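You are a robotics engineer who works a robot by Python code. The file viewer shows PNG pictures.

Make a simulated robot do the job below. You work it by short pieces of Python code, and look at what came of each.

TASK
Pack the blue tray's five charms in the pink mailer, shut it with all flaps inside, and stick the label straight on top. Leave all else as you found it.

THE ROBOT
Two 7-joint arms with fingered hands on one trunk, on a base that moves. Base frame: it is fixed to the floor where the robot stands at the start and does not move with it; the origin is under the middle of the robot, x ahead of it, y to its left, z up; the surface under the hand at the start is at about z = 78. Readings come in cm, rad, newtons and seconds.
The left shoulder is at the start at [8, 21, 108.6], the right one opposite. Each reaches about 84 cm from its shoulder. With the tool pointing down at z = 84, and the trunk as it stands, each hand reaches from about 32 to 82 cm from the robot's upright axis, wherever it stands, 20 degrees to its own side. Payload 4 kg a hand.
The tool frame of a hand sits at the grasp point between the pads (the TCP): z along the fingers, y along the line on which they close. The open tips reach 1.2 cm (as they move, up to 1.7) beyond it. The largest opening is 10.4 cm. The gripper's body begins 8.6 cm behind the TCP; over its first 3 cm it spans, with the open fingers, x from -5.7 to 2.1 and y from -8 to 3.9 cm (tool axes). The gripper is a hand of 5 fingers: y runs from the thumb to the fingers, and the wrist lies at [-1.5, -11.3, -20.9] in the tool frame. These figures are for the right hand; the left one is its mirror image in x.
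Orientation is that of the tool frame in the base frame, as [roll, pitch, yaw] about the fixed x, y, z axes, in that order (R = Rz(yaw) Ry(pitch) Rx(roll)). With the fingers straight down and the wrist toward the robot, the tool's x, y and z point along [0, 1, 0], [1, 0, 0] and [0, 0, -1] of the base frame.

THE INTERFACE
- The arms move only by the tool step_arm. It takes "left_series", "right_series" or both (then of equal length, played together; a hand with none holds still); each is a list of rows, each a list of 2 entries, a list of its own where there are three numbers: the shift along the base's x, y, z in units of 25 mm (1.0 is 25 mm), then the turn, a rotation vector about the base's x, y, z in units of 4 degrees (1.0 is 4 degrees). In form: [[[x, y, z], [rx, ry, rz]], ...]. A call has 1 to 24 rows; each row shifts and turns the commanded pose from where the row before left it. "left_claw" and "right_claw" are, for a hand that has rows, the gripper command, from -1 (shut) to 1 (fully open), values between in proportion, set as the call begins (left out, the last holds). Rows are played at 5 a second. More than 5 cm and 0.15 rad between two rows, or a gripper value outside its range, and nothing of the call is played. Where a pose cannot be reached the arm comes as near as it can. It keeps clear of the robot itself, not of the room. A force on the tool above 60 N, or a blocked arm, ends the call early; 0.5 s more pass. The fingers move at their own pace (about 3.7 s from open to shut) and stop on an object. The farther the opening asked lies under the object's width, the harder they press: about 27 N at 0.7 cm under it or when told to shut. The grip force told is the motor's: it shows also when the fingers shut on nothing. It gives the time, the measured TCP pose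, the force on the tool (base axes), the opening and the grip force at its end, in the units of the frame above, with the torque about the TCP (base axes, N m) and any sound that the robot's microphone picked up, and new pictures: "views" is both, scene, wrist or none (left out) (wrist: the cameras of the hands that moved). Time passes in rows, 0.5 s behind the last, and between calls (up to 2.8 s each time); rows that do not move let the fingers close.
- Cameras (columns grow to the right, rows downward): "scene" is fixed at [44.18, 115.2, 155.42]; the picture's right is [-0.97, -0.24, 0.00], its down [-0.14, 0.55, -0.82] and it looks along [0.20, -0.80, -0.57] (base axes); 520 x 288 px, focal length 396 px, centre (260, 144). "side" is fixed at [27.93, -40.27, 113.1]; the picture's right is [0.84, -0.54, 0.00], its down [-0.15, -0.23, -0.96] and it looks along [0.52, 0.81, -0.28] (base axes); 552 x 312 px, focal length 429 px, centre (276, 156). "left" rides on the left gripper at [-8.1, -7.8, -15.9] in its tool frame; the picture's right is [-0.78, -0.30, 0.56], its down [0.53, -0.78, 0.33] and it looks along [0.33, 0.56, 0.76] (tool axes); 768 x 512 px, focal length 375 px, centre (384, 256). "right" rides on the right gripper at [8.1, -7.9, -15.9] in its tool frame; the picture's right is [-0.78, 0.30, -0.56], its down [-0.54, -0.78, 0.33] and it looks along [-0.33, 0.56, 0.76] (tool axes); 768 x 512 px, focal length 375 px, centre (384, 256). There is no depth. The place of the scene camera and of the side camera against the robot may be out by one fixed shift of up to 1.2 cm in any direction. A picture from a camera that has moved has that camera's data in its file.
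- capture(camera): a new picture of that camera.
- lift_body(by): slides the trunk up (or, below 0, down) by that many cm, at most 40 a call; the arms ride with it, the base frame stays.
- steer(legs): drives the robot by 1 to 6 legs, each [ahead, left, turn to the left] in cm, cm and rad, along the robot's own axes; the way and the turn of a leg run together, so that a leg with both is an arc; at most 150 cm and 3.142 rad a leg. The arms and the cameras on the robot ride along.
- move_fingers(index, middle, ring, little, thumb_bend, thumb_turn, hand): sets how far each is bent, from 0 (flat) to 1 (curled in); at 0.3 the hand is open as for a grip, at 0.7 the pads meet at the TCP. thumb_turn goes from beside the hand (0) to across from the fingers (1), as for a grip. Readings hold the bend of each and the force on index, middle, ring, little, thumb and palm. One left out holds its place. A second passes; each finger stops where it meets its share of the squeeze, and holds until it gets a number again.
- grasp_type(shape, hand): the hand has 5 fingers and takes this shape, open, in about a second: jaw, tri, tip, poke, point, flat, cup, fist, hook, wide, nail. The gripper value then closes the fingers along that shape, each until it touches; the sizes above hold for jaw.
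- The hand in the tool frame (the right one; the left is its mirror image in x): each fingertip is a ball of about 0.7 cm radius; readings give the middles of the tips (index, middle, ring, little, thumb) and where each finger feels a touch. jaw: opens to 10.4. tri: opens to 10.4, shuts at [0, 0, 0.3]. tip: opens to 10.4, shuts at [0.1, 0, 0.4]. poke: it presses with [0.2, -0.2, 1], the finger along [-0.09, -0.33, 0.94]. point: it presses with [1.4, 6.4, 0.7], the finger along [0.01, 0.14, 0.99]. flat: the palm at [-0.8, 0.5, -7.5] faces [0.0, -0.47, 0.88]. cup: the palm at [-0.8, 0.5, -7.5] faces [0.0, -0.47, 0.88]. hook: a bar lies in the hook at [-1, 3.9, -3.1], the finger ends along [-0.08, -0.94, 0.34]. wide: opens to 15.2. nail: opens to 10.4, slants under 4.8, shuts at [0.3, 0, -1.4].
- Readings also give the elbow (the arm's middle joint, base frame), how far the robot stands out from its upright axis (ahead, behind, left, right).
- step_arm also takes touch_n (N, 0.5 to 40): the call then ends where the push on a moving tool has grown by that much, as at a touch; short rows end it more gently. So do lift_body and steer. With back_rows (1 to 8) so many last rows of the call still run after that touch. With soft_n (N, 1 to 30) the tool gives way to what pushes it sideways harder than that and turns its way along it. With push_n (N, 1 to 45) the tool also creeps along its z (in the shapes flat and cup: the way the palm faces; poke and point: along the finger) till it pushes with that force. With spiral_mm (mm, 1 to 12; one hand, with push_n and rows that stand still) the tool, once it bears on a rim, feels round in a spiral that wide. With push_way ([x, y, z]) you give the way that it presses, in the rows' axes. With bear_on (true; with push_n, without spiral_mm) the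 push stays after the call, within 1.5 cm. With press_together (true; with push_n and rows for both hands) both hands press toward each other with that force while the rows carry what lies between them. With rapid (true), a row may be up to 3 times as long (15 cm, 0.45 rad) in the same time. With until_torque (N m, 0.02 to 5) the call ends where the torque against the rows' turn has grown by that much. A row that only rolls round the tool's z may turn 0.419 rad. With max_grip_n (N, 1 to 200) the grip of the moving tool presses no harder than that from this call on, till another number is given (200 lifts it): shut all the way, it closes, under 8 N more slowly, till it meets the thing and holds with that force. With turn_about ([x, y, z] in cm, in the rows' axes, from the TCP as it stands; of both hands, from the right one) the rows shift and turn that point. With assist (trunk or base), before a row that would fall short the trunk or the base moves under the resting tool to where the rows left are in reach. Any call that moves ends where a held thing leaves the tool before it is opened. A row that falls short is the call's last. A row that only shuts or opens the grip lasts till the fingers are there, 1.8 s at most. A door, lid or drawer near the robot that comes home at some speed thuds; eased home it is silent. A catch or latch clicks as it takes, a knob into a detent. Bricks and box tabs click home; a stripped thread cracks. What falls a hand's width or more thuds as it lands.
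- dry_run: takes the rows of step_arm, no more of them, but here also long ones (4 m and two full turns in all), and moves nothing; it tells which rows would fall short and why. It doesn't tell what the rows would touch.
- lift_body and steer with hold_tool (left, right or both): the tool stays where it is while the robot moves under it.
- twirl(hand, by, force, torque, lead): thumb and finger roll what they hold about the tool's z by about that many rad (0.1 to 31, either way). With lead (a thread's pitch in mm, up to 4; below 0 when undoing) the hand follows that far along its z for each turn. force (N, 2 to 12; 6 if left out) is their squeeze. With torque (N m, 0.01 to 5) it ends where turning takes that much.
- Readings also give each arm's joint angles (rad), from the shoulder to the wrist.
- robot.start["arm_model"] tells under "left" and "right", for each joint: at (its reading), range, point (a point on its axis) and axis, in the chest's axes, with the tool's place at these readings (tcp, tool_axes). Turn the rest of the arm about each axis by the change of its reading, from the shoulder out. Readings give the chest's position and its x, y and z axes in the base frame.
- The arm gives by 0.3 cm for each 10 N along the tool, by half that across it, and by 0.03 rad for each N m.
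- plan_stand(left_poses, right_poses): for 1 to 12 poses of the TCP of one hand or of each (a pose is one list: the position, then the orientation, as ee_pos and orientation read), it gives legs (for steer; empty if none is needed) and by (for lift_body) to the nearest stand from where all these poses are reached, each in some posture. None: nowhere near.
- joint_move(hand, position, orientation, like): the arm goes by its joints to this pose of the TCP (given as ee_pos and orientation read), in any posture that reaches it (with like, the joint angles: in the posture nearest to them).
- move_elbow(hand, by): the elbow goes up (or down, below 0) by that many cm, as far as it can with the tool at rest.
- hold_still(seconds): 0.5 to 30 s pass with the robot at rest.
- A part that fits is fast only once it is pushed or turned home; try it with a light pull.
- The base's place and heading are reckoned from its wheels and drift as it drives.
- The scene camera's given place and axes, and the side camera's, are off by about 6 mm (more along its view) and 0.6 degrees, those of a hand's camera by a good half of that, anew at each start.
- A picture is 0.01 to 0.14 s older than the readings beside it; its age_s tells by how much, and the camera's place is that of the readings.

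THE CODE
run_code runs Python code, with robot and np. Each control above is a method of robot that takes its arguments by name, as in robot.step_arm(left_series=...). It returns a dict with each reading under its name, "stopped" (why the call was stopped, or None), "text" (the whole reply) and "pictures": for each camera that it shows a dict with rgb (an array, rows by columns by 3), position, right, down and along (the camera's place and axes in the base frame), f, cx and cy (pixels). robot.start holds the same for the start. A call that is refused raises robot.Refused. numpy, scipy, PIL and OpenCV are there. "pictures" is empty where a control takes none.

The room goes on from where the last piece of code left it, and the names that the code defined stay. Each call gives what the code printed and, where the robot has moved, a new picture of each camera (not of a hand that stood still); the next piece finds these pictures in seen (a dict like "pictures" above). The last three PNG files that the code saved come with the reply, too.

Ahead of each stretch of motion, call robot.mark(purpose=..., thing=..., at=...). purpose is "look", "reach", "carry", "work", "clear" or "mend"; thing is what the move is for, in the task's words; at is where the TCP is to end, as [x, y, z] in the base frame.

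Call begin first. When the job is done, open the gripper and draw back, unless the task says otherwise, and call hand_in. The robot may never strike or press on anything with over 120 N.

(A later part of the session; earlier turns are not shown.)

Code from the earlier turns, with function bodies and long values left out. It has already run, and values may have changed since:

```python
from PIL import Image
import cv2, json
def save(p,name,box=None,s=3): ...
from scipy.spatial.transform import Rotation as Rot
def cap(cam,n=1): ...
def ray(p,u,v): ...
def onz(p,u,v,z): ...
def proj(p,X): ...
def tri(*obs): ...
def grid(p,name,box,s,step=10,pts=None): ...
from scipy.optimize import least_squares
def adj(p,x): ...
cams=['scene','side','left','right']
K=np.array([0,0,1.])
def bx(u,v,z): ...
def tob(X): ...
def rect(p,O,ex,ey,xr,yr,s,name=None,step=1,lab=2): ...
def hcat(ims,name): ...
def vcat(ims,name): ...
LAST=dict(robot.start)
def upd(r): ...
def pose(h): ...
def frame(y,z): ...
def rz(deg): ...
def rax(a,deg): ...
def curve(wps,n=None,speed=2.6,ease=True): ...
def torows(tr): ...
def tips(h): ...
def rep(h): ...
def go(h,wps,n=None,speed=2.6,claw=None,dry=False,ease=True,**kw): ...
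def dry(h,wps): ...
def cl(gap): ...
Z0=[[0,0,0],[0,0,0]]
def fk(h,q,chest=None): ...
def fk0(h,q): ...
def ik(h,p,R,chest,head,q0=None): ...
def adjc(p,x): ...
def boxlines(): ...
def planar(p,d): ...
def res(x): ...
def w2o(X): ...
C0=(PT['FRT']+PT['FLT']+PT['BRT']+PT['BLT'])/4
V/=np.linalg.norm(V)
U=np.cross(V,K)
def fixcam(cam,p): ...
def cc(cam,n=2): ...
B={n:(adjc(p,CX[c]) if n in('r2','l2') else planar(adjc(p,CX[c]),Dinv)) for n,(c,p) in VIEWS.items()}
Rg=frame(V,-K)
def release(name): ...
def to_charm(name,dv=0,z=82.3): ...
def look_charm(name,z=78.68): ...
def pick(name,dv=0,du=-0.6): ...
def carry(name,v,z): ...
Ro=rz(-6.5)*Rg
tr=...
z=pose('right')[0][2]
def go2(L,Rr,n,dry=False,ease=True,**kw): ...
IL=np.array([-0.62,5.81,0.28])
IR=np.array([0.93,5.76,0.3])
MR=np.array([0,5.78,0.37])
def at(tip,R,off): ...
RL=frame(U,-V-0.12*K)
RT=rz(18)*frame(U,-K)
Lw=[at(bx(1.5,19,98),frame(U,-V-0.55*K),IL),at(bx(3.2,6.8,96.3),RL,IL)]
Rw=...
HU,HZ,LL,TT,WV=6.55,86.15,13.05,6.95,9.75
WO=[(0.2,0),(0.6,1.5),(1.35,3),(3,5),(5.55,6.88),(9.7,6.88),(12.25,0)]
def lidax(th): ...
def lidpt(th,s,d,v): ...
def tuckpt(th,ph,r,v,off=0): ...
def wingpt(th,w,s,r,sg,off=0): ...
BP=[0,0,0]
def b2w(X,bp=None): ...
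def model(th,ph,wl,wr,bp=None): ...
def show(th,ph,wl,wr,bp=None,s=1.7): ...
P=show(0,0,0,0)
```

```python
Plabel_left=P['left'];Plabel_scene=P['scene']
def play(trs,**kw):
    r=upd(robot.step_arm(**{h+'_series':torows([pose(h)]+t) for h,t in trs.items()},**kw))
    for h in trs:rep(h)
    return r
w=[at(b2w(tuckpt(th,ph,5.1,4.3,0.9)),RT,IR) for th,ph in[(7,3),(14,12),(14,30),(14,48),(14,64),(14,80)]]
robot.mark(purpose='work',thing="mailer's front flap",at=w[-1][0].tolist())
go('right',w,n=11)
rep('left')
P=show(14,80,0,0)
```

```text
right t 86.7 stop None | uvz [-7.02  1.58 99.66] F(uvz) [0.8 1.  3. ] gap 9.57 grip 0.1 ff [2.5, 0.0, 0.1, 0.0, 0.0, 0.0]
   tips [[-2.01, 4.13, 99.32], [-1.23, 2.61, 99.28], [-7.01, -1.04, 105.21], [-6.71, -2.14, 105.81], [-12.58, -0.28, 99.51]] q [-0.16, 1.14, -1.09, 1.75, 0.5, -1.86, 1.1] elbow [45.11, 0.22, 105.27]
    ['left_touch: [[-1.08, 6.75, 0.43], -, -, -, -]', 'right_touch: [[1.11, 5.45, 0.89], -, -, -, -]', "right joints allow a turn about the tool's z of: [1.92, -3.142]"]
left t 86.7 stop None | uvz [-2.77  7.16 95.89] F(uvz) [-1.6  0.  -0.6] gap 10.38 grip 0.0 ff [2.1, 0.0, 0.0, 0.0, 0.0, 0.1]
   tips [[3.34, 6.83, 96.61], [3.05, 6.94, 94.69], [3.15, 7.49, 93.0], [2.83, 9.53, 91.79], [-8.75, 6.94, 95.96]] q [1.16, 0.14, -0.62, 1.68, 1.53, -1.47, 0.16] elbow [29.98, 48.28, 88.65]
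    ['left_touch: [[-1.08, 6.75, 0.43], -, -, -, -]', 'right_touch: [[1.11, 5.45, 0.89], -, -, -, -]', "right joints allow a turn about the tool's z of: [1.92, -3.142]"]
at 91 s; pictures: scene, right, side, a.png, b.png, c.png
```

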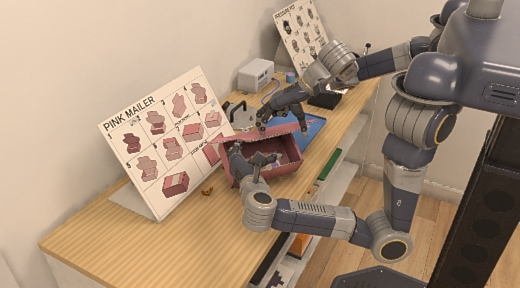

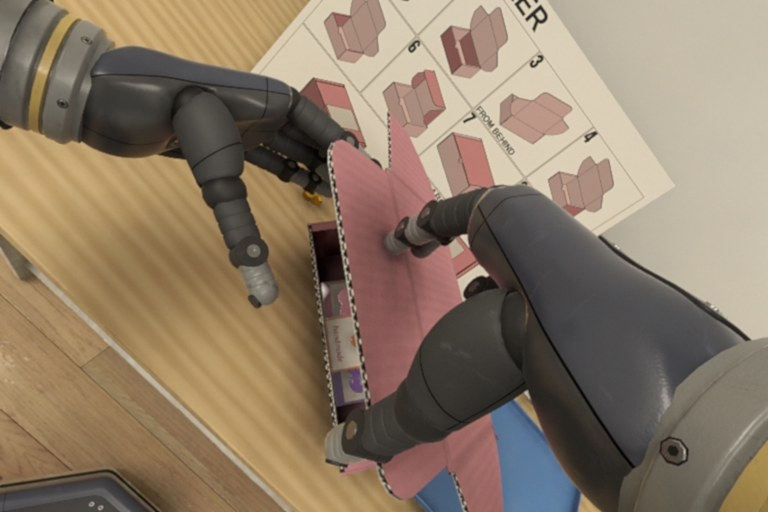

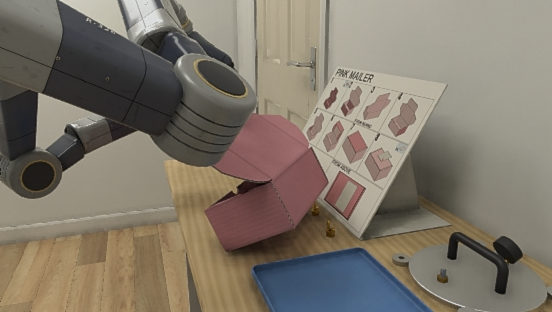

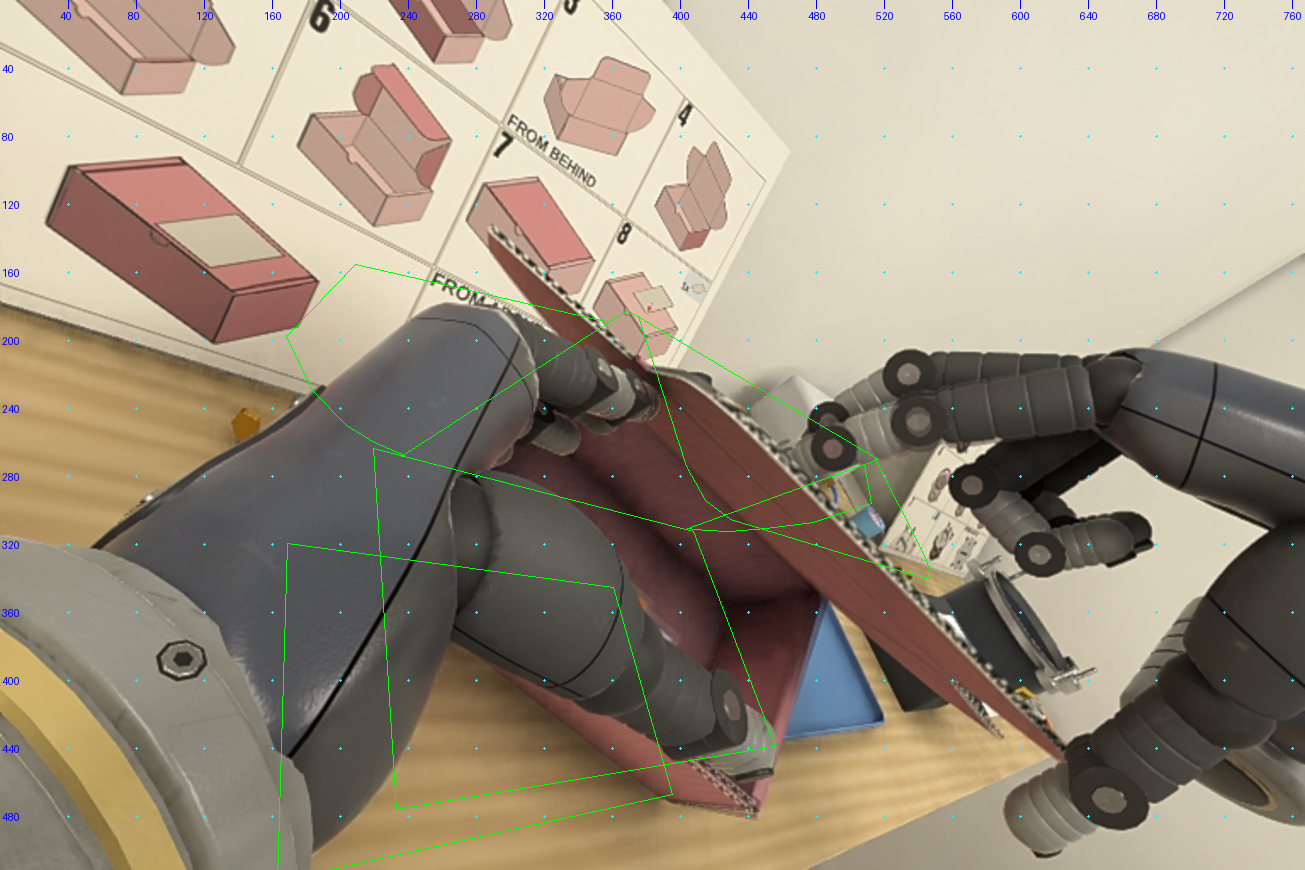

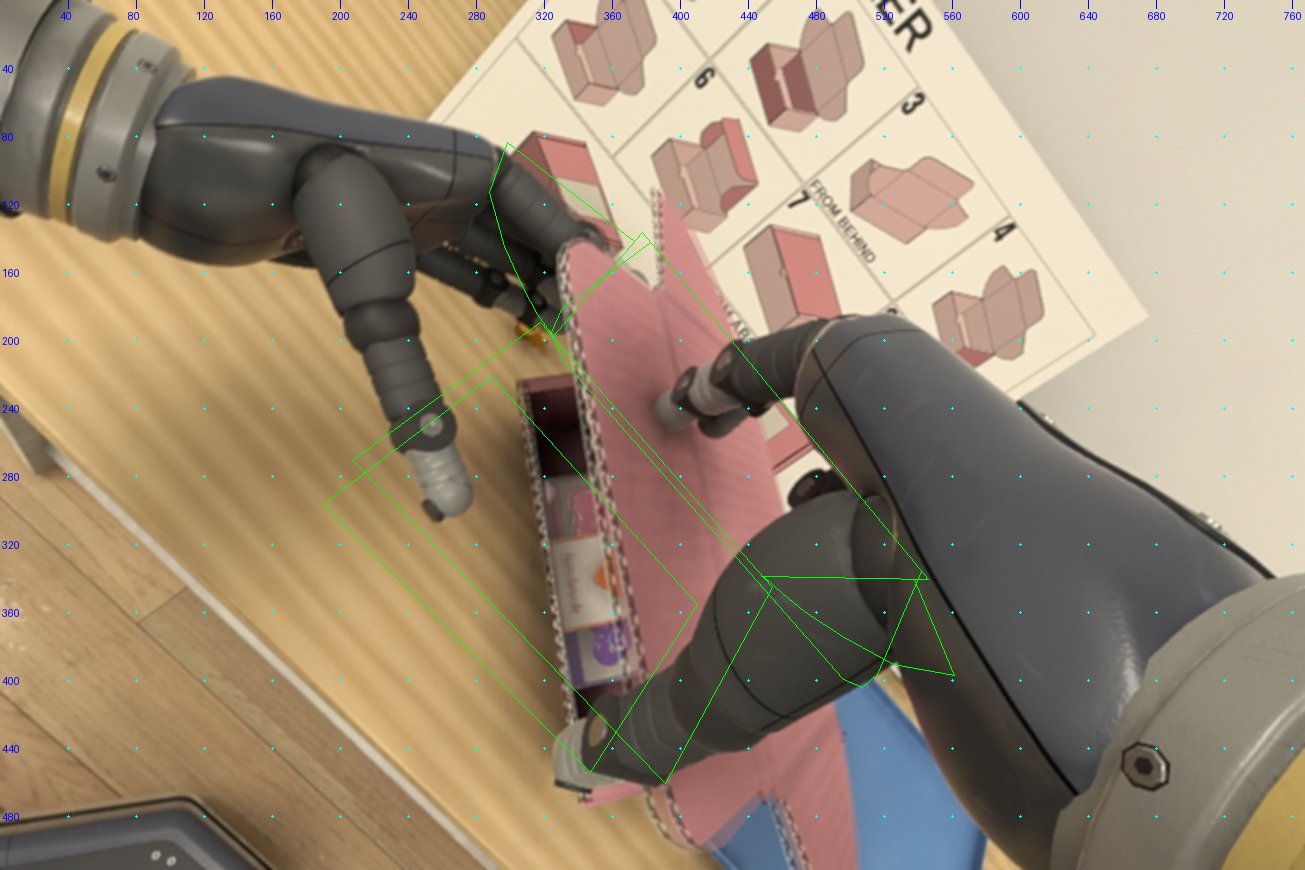

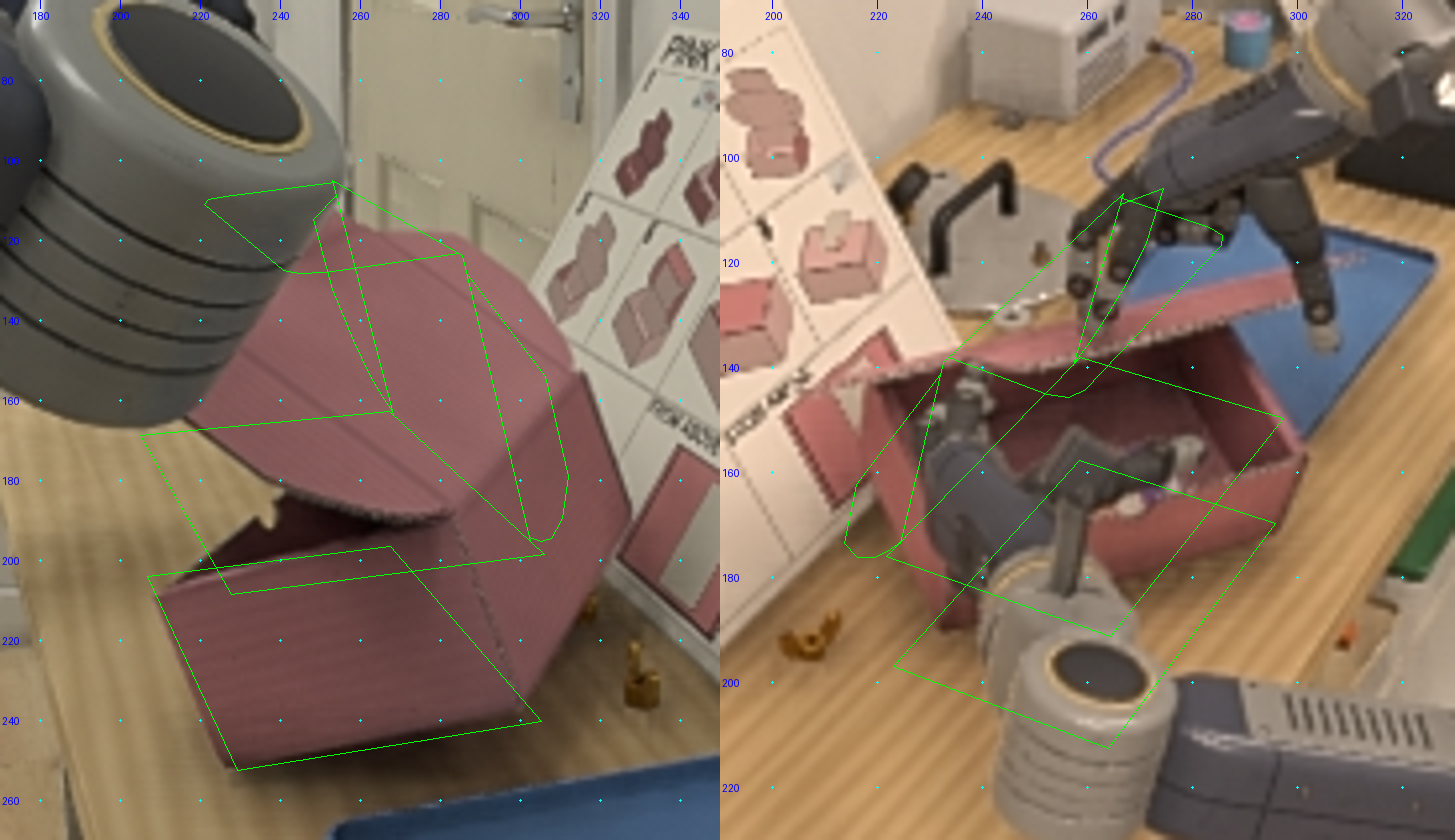

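```python
COR={'FRB':(-6.72,-10.9,78.15),'FRT':(-6.72,-10.9,86),'BRT':(6.72,-10.9,86),'BRB':(6.72,-10.9,78.15),'BLT':(6.72,10.9,86),'BLB':(6.72,10.9,78.15),'FLT':(-6.72,10.9,86),'FLB':(-6.72,10.9,78.15)}
ob=[('side','FRB',226.5,252.5),('side','FRT',208,207.5),('side','BRT',283,188),('side','BRB',301,236),('side','BLT',315,153),('side','BLB',328,187),('scene','FRT',302,157),('scene','BRT',287,132),('right','FLT',309,225),('left','FRT',450,478)]
def T6(x,X): return bx(*(Rot.from_euler('xyz',x[3:6],degrees=True).apply(np.array(X)-[0,0,78.15])+x[:3]+[0,0,78.15]))
s=least_squares(lambda x:np.concatenate([proj(P[c],T6(x,COR[k]))-(u,v) for c,k,u,v in ob]),np.array([3,0,3,10,-15,-35.]),loss='soft_l1')
print(s.x.round(1),s.fun.round(1))
for k in COR:print(k,tob(T6(s.x,COR[k])).round(1))
print('nut2',tob(onz(B['l2'],555.5,107.5,79.2)))
X6=s.x
def model6(x,th,ph,wl,wr): return [[T6(x,tob(p)) for p in l] for l in model(th,ph,wl,wr,[0,0,0])]
M=model6(X6,28,8,0,0)
grid(P['left'],'a.png',(0,0,768,512),1.7,40,pts=M);grid(P['right'],'b.png',(0,0,768,512),1.7,40,pts=M);grid(P['side'],'c.png',(170,60,350,270),4,20,pts=M)
```

```text
[  4.4  -5.4   2.4  -0.  -21.5 -36.5] [-0.  -0.3  0.7  1.6 -0.5  0.8 -0.7 -0.4  0.1 -1.1  0.3  1.3  0.6  0.5
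 -3.6 -8.3 -0.2 -0.2  0.4 -0.1]
FRB [ -7.1 -10.4  78.1]
FRT [-9.4 -8.7 85.4]
BRT [  0.6 -16.1  90.3]
BRB [  2.9 -17.9  83. ]
BLT [13.6  1.4 90.3]
BLB [15.9 -0.3 83. ]
FLT [ 3.5  8.8 85.4]
FLB [ 5.8  7.1 78.1]
nut2 [11.18706355 12.07175418 79.2       ]
at 91 s; pictures: a.png, b.png, c.png
```

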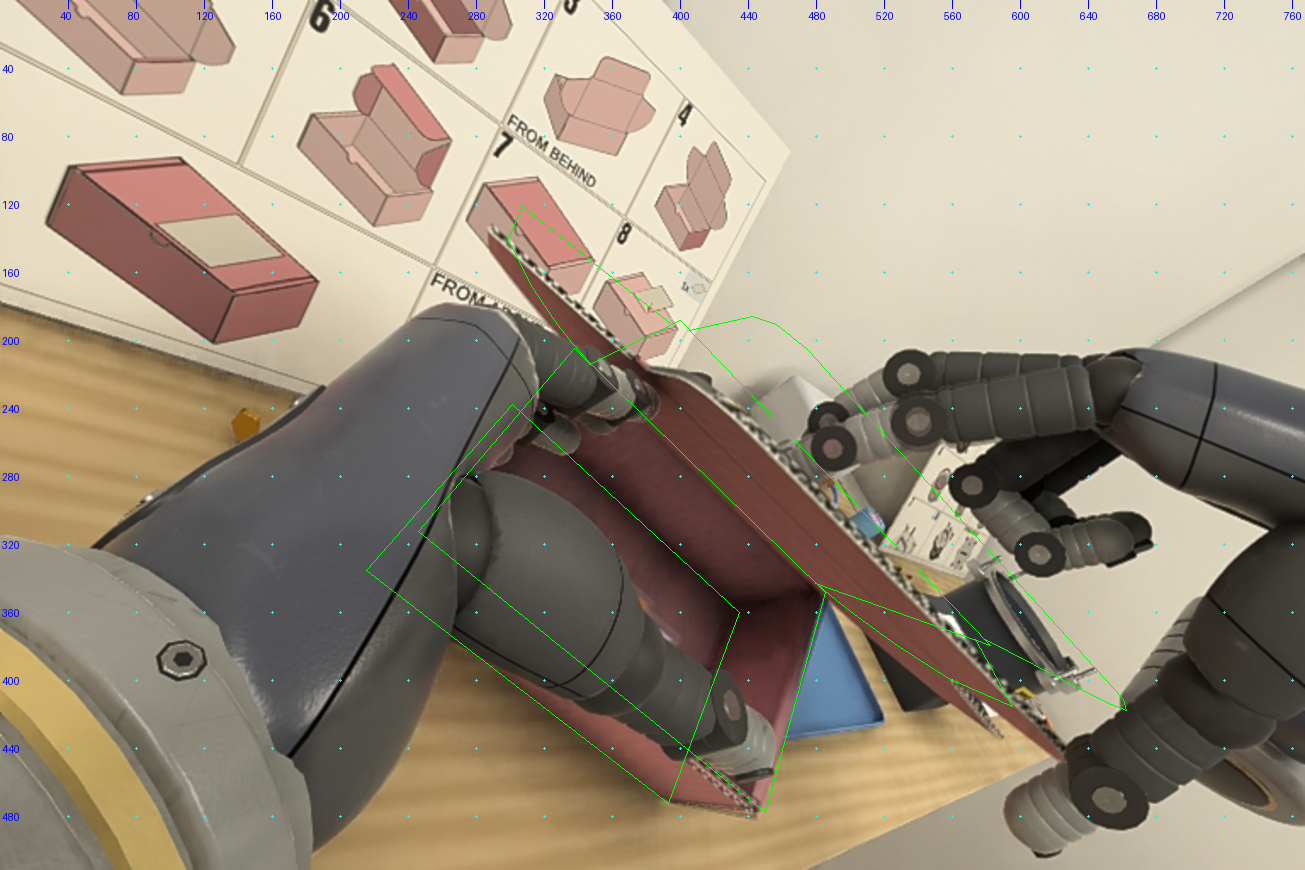

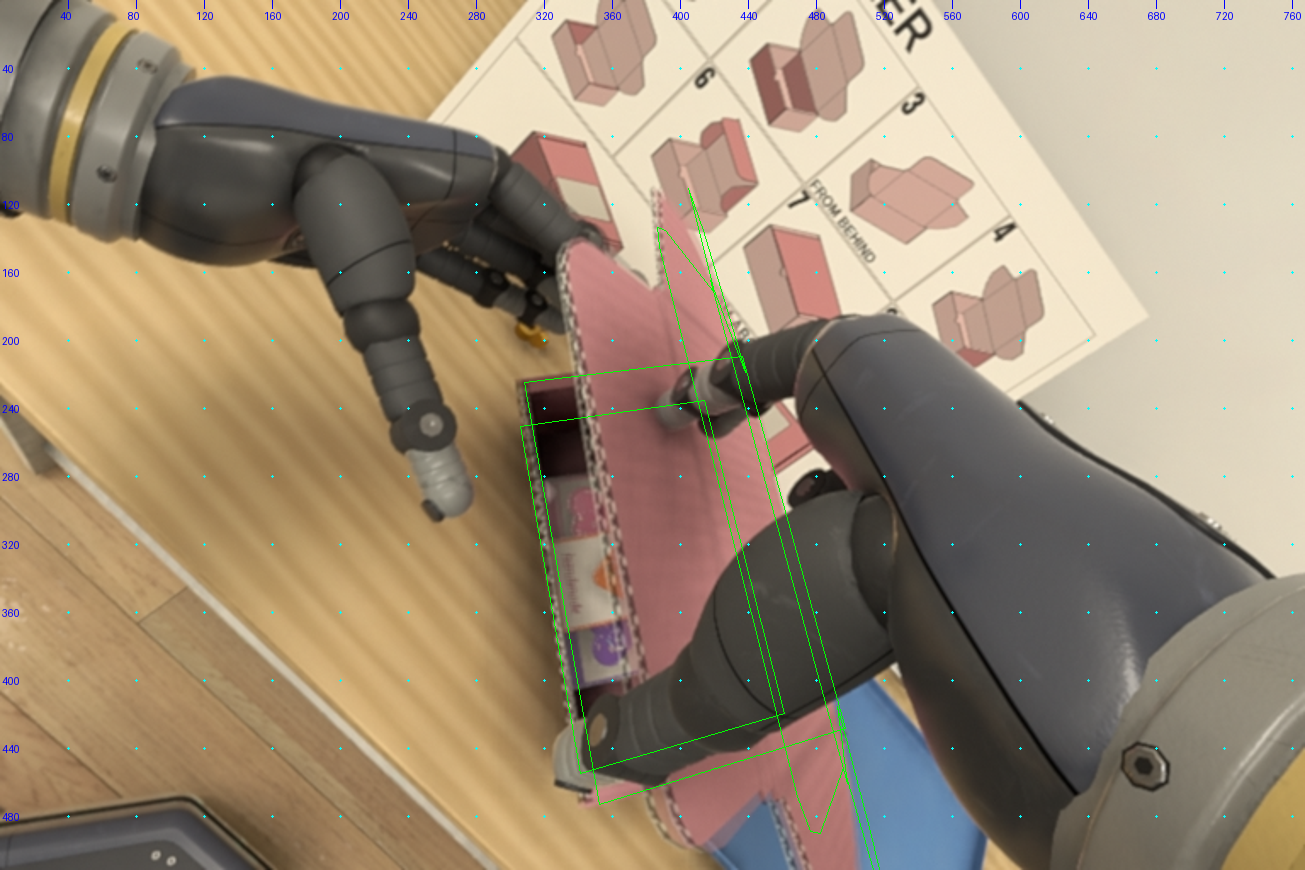

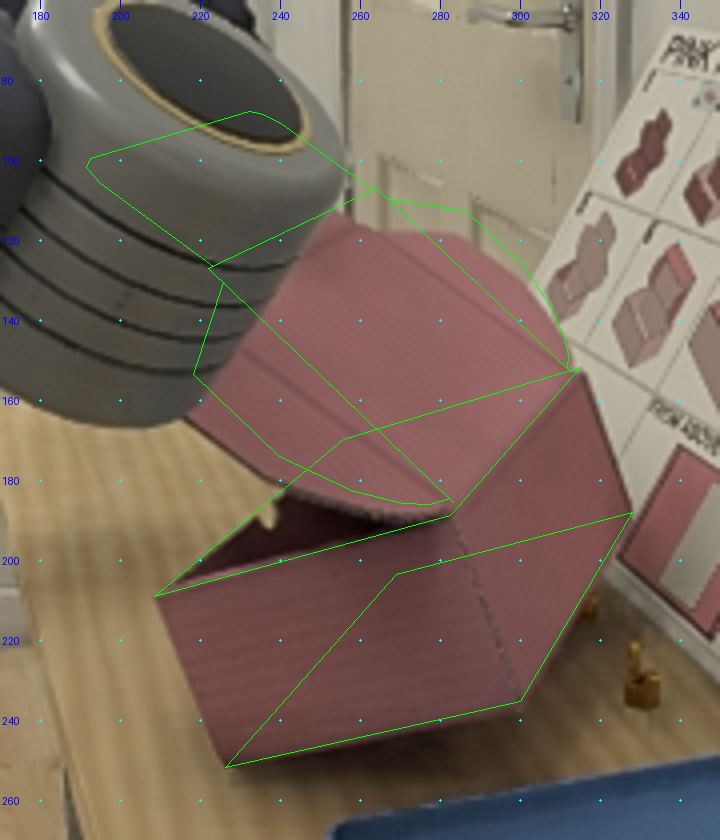

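```python
r=upd(robot.hold_still(seconds=1));rep('left');rep('right')
def mf(h):
    import re
    l=[x for x in LAST['text'].split('\n') if x.startswith(h+'_mean force')]
    F=np.array(json.loads(l[0].split(':')[1])) if l else np.array(LAST[h+'_wrist_force']);return np.round([F@U,F@V,F[2]],2)
print(mf('left'),mf('right'))
def linres(p,a,b,uv):
    a,b=proj(p,a),proj(p,b);d=(b-a)/np.linalg.norm(b-a);e=np.array(uv)-a;return d[0]*e[1]-d[1]*e[0]
def f(x):
    th,ph=x;T=lambda X:T6(X6,X)
    r=list(proj(P['right'],T(lidpt(th,LL,0,WV)))-(381,167))+list(proj(P['left'],T(wingpt(th,0,9.7,6.88,1)))-(288,136))+list(proj(P['right'],T(wingpt(th,0,9.7,6.88,1)))-(385,110))
    for c,uv in[('right',(334,170)),('right',(385,440)),('left',(450,248)),('left',(600,412))]:r.append(linres(P[c],T(tuckpt(th,ph,TT,8)),T(tuckpt(th,ph,TT,-8)),uv))
    return r
s=least_squares(f,[37,10]);print(s.x,np.round(s.fun,1))
print('nut wings',tob(tri((B['side'],328.5,221),(B['r1'],524,173))[0]),tob(tri((B['side'],333.5,229),(B['right'],292,168))[0]))
```

```text
left t 94.1 stop None | uvz [-2.79  7.13 95.89] F(uvz) [-0.3  0.9 -0.6] gap 10.03 grip 0.0 ff [1.8, 0.0, 0.0, 0.0, 0.0, 0.0]
   tips [[3.07, 6.92, 96.33], [3.04, 6.91, 94.69], [3.14, 7.46, 93.0], [2.82, 9.5, 91.79], [-8.77, 6.9, 95.96]] q [1.16, 0.14, -0.62, 1.68, 1.53, -1.47, 0.16] elbow [29.98, 47.94, 88.72]
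    ['left_mean force: [-0.92, 0.45, -1.04]', 'left_touch: [[-0.9, 6.53, 0.63], -, -, -, -]', 'right_mean force: [0.52, -0.47, 1.68]', 'right_touch: [[0.95, 5.05, 0.97], -, -, -, [-0.49, -5.27, -0.82]]']
right t 94.1 stop None | uvz [-6.96  1.47 99.73] F(uvz) [1.5 0.4 2.3] gap 9.56 grip 0.2 ff [2.3, 0.0, 0.1, 0.0, 0.4, 0.0]
   tips [[-2.44, 3.75, 99.23], [-1.17, 2.48, 99.33], [-6.95, -1.15, 105.28], [-6.65, -2.25, 105.88], [-12.67, -0.28, 99.58]] q [-0.16, 1.14, -1.09, 1.75, 0.5, -1.86, 1.1] elbow [44.96, 0.33, 105.01]
    ['left_mean force: [-0.92, 0.45, -1.04]', 'left_touch: [[-0.9, 6.53, 0.63], -, -, -, -]', 'right_mean force: [0.52, -0.47, 1.68]', 'right_touch: [[0.95, 5.05, 0.97], -, -, -, [-0.49, -5.27, -0.82]]']
[-1.    0.21 -1.04] [ 0.62 -0.33  1.68]
[38.16028585  1.72042967] [  7.3   9.3   0.6   4.    1.5   8.7   8.9  15.1 -14.   -6.1]
nut wings [12.36066604 -8.0913518  79.77      ] [ 11.58275804 -11.81228705  80.04      ]
at 94 s; pictures: scene, side
```

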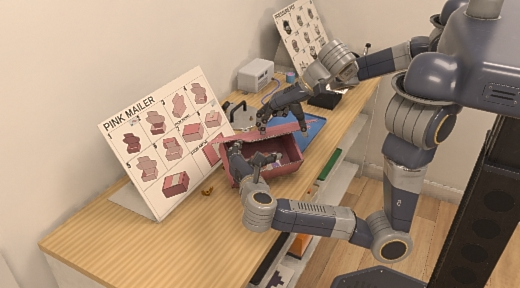

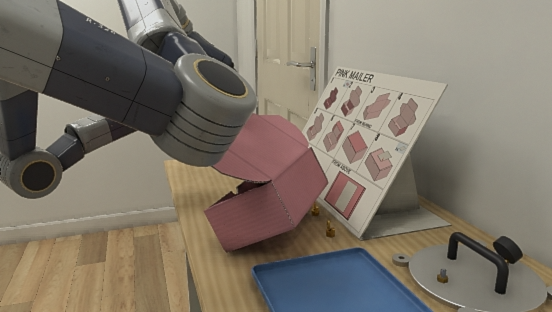

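```python
e=np.array([0.79,-0.61,0]);t0=tob(tips('right')[0]);IR=np.array([0.92,5.4,0.3])
w=[at(bx(*(t0+e*3.5+[0,0,0.5])),rz(-10)*RT,IR),at(bx(*(t0+e*8+[0,0,1.0])),rz(-22)*RT,IR)]
robot.mark(purpose='mend',thing='pink mailer',at=w[-1][0].tolist())
go('right',w,n=12);rep('left')
```

```text
right t 98.3 stop None | uvz [ -1.59  -1.71 100.54] F(uvz) [0.6 0.1 0.7] gap 9.54 grip 0.1 ff [0.8, 0.0, 0.1, 0.1, 0.0, 0.0]
   tips [[3.57, -1.35, 100.04], [4.17, -2.9, 100.06], [-2.45, -4.11, 106.12], [-2.55, -5.24, 106.74], [-7.54, -1.25, 100.49]] q [-0.18, 1.18, -1.02, 1.58, 0.42, -1.98, 1.26] elbow [45.29, 0.69, 106.46]
    ['right_touch: [[1.1, 4.76, 0.8], -, -, -, -]', "right joints allow a turn about the tool's z of: [1.571, -2.967]"]
left t 98.3 stop None | uvz [-2.85  7.17 95.89] F(uvz) [ 0.5 -0.4 -0.3] gap 10.07 grip 0.1 ff [0.1, 0.0, 0.0, 0.1, 0.0, 0.0]
   tips [[3.03, 6.85, 96.52], [2.97, 6.95, 94.69], [3.08, 7.49, 93.01], [2.76, 9.53, 91.8], [-8.83, 6.96, 95.96]] q [1.16, 0.14, -0.62, 1.68, 1.53, -1.47, 0.16] elbow [29.98, 47.94, 88.72]
    ['right_touch: [[1.1, 4.76, 0.8], -, -, -, -]', "right joints allow a turn about the tool's z of: [1.571, -2.967]"]
at 99 s; pictures: scene, right, side
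```

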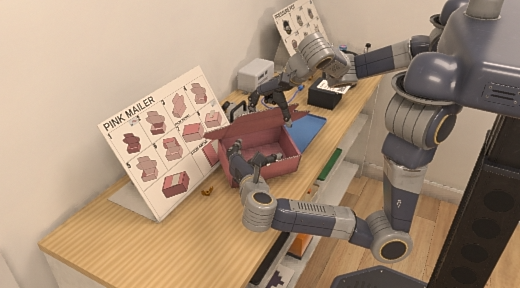

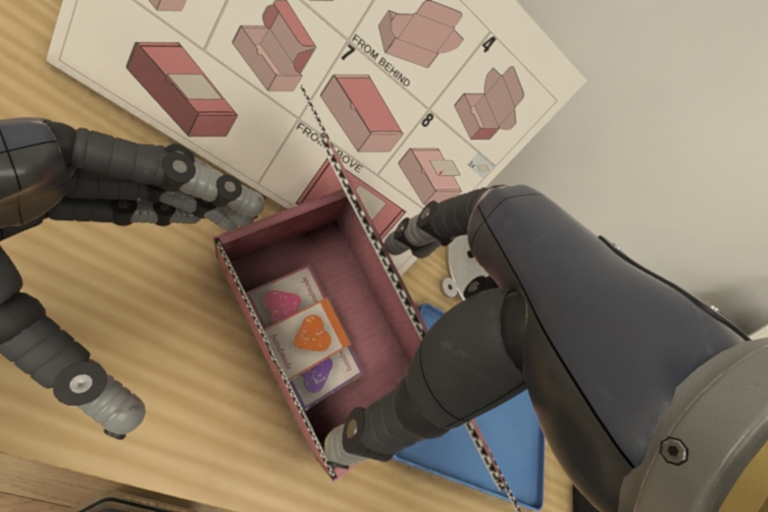

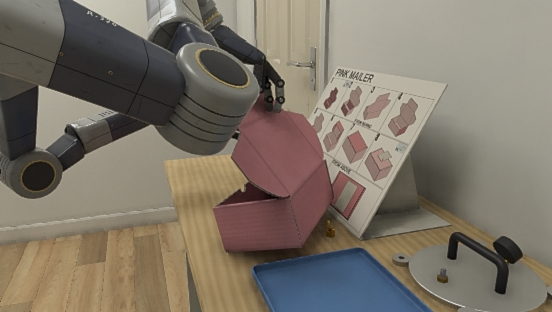

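```python
def views(P,M=None,s=1.7):
    import os
    if 'left' in P:grid(P['left'],'a.png',(0,0,768,512),s,40,pts=M)
    if 'right' in P:grid(P['right'],'b.png',(0,0,768,512),s,40,pts=M)
    grid(P['side'],'t1.png',(170,60,350,270),4,20,pts=M);grid(P['scene'],'t2.png',(190,70,330,230),5.25,20,pts=M)
    hcat([Image.open('t1.png').copy(),Image.open('t2.png').copy()],'c.png');os.remove('t1.png');os.remove('t2.png')
P={c:fixcam(c,seen[c]) for c in seen}
def panels(x):
    th,ph,wl,wr=x[6:10];c=COR
    F=[[c[k] for k in q] for q in(('FRB','FLB','BLB','BRB'),('FRB','FLB','FLT','FRT'),('BRB','BLB','BLT','BRT'),('FRB','BRB','BRT','FRT'),('FLB','BLB','BLT','FLT'))]
    F+=[[lidpt(th,0,0,WV),lidpt(th,LL,0,WV),lidpt(th,LL,0,-WV),lidpt(th,0,0,-WV)]]
    F+=[[tuckpt(th,ph,r,v) for r,v in[(0,9.25),(5,9.25),(6.3,8.7),(6.85,7.4),(6.85,-7.4),(6.3,-8.7),(5,-9.25),(0,-9.25)]]]
    F+=[[wingpt(th,w,s,r,sg) for s,r in WO] for w,sg in((wl,1),(wr,-1))]
    R=Rot.from_euler('xyz',x[3:6],degrees=True).as_matrix();Mx=np.stack([U,V,K])
    return [C0+((np.array(f,float)-[0,0,78.15])@R.T+x[:3]+[0,0,78.15])@Mx for f in F]
def wire(x): return [np.vstack([f,f[:1]]) for f in panels(x)]
def pinkmask(p):
    im=cv2.GaussianBlur(p['rgb'],(3,3),0).astype(float)+1;r,g,b=im[...,0],im[...,1],im[...,2]
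    pink=((r-g)/r>0.17)&((g-b)/(r-g+1e-3)<0.42)&(r>35)
    dark=(~pink)&(((r-b)/r<0.3)&(r<135))
    return pink,dark
def sil(p,x,ss=2):
    H,W=p['rgb'].shape[:2];m=np.zeros((H*ss,W*ss),np.uint8)
    for f in panels(x):
        if ((f-p['position'])@p['along']).min()<1:continue
        cv2.fillPoly(m,[np.round((proj(p,f)*ss-0.5)*16).astype(np.int32)],255,cv2.LINE_8,4)
    return cv2.resize(m,(W,H),interpolation=cv2.INTER_AREA)/255.
from scipy.optimize import minimize
def fit(P,x0,free,use=None):
    use=use or list(P);Ms={c:pinkmask(P[c]) for c in use};x0=np.array(x0,float);sc=np.array([1,1,1,4,4,4,5,10,10,10.])[free]
    Wt={c:np.where(Ms[c][0],-1.,np.where(Ms[c][1],0.03,1.))*(1 if c in('left','right') else (5 if c=='side' else 8)) for c in use}
    def full(y):
        x=x0.copy();x[free]+=y*sc
        if 2 not in free:x[2]=6.72*abs(np.sin(np.radians(x[4])))
        return x
    def cost(y):
        x=full(y);return sum((sil(P[c],x,1 if c in('left','right') else 2)*Wt[c]).sum() for c in use)+3*(y**2).sum()
    y=np.zeros(len(free))
    for st in(1,0.4):
        y=minimize(cost,y,method='Nelder-Mead',options=dict(initial_simplex=np.vstack([y,y+st*np.eye(len(y))]),maxfev=500,xatol=.01,fatol=1)).x
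    x=full(y);print('u,v,z,roll,pitch,yaw,lid,tuck,wl,wr',x.round(1).tolist());return x
X=fit(P,[4.5,-6,1,0,-10,-37,30,2,0,0],[0,1,4,5,6,7]);views(P,wire(X))
```

```text
u,v,z,roll,pitch,yaw,lid,tuck,wl,wr [4.8, -6.1, 1.6, 0.0, -13.4, -39.2, 28.5, -0.9, 0.0, 0.0]
at 99 s; pictures: a.png, b.png, c.png
```

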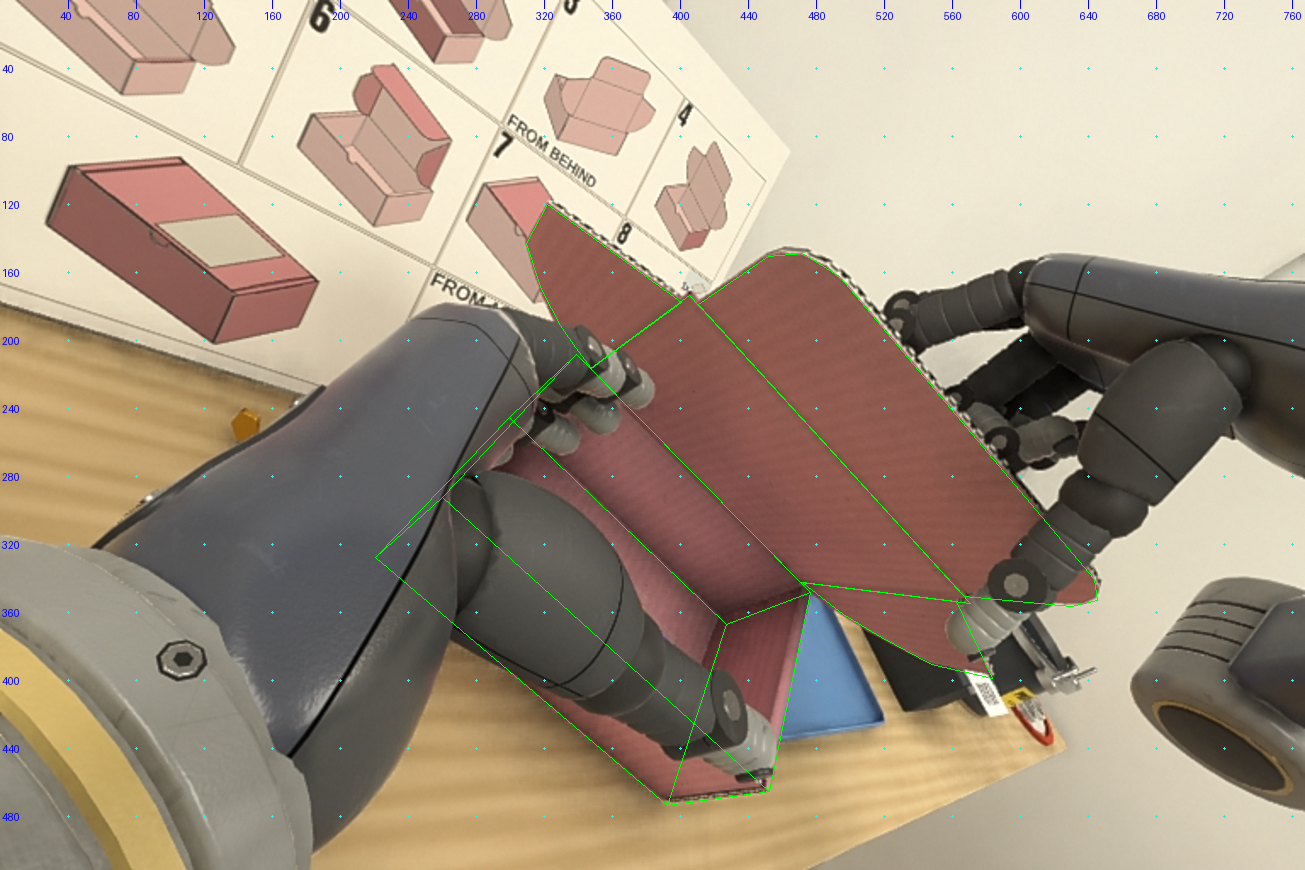

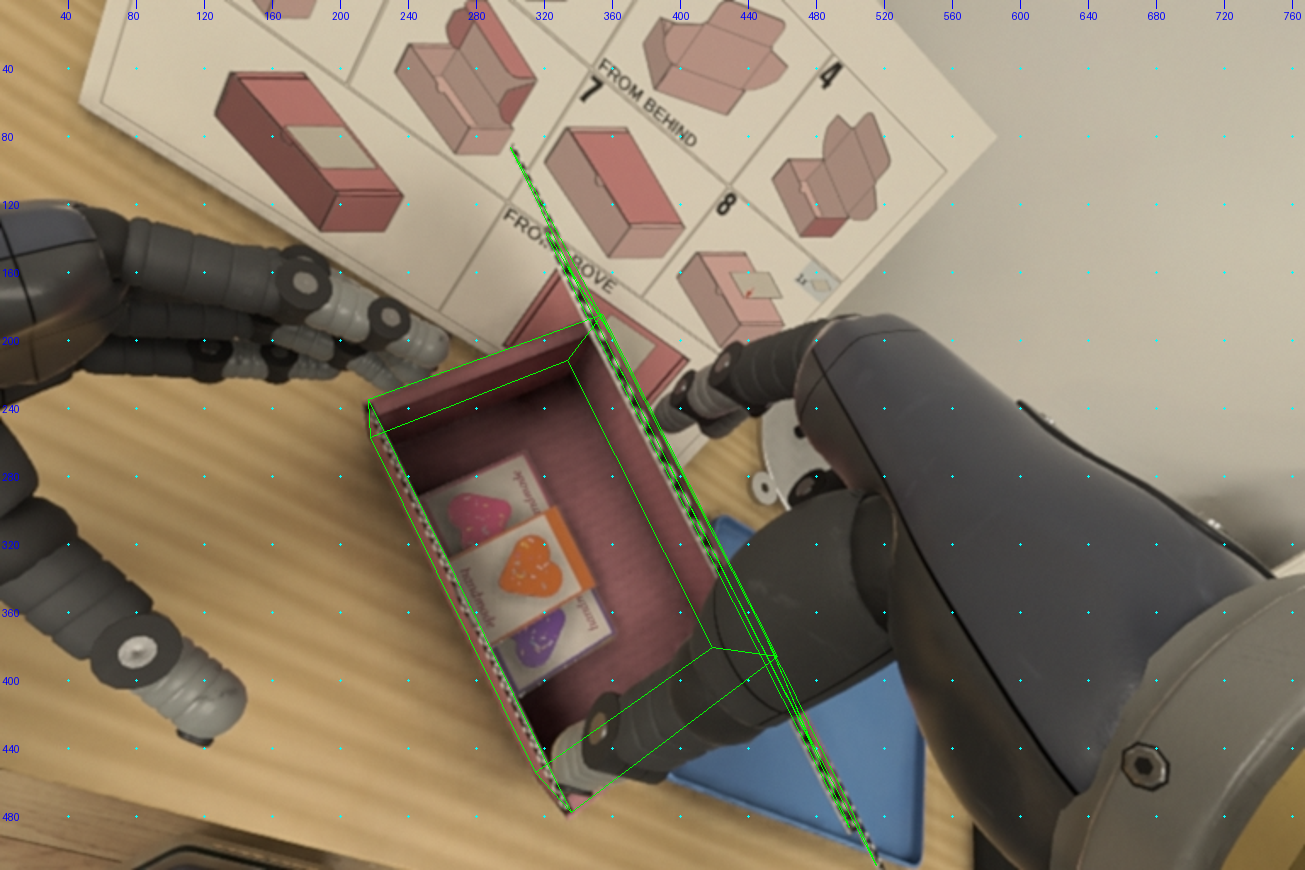

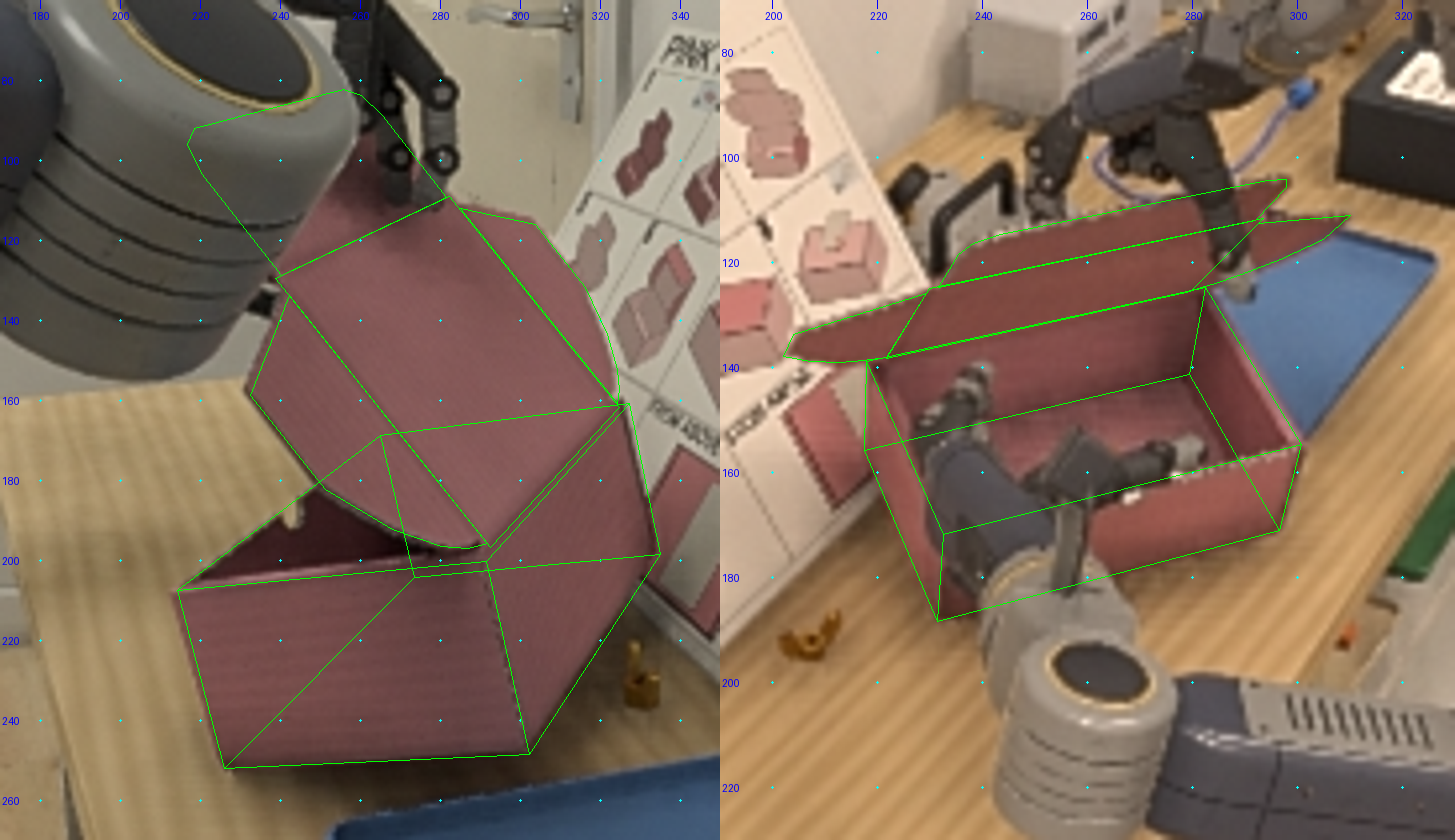

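```python
e=np.array([0.775,-0.632,0]);t0=tob(tips('right')[0])
w=[at(bx(*(t0+e*3+[0,0,1.8])),rz(-20)*RT,IR),at(bx(*(t0+e*6.5+[0,0,4.8])),rz(-14)*RT,IR),at(bx(*(t0+e*7.3+[0,0,9.3])),rz(-6)*RT,IR)]
robot.mark(purpose='mend',thing='pink mailer',at=w[-1][0].tolist())
go('right',w,n=16,dry=True)
go('right',w,n=16)
def snap(): return {c:cc(c,1) for c in cams}
P=snap();X=fit(P,[4.8,-6.1,1,0,-6,-39,12,0,0,0],[0,1,4,5,6,7]);views(P,wire(X))
```

```text
every row is in reach
right fingertips at the last pose, as now bent (base frame): [[71.7, 16.9, 109.0], [72.6, 15.2, 109.1], [65.9, 13.8, 115.1], [65.8, 12.7, 115.7], [60.8, 16.6, 109.4]]
right t 103.5 stop None | uvz [  4.13  -7.92 109.57] F(uvz) [ 0.  -0.1  1.1] gap 9.79 grip 0.1 ff [0.0, 0.0, 0.0, 0.1, 0.0, 0.0]
   tips [[9.76, -5.83, 109.24], [9.99, -7.52, 109.12], [3.91, -10.48, 115.14], [4.1, -11.6, 115.75], [-1.73, -9.06, 109.48]] q [0.05, 1.36, -0.86, 1.55, 0.68, -1.88, 0.81] elbow [45.52, -5.34, 111.3]
    ["right joints allow a turn about the tool's z of: [1.222, -2.094]"]
u,v,z,roll,pitch,yaw,lid,tuck,wl,wr [4.8, -6.7, 1.1, 0.0, -9.3, -39.7, 17.4, 1.0, 0.0, 0.0]
at 106 s; pictures: scene, right, side, a.png, b.png, c.png
```

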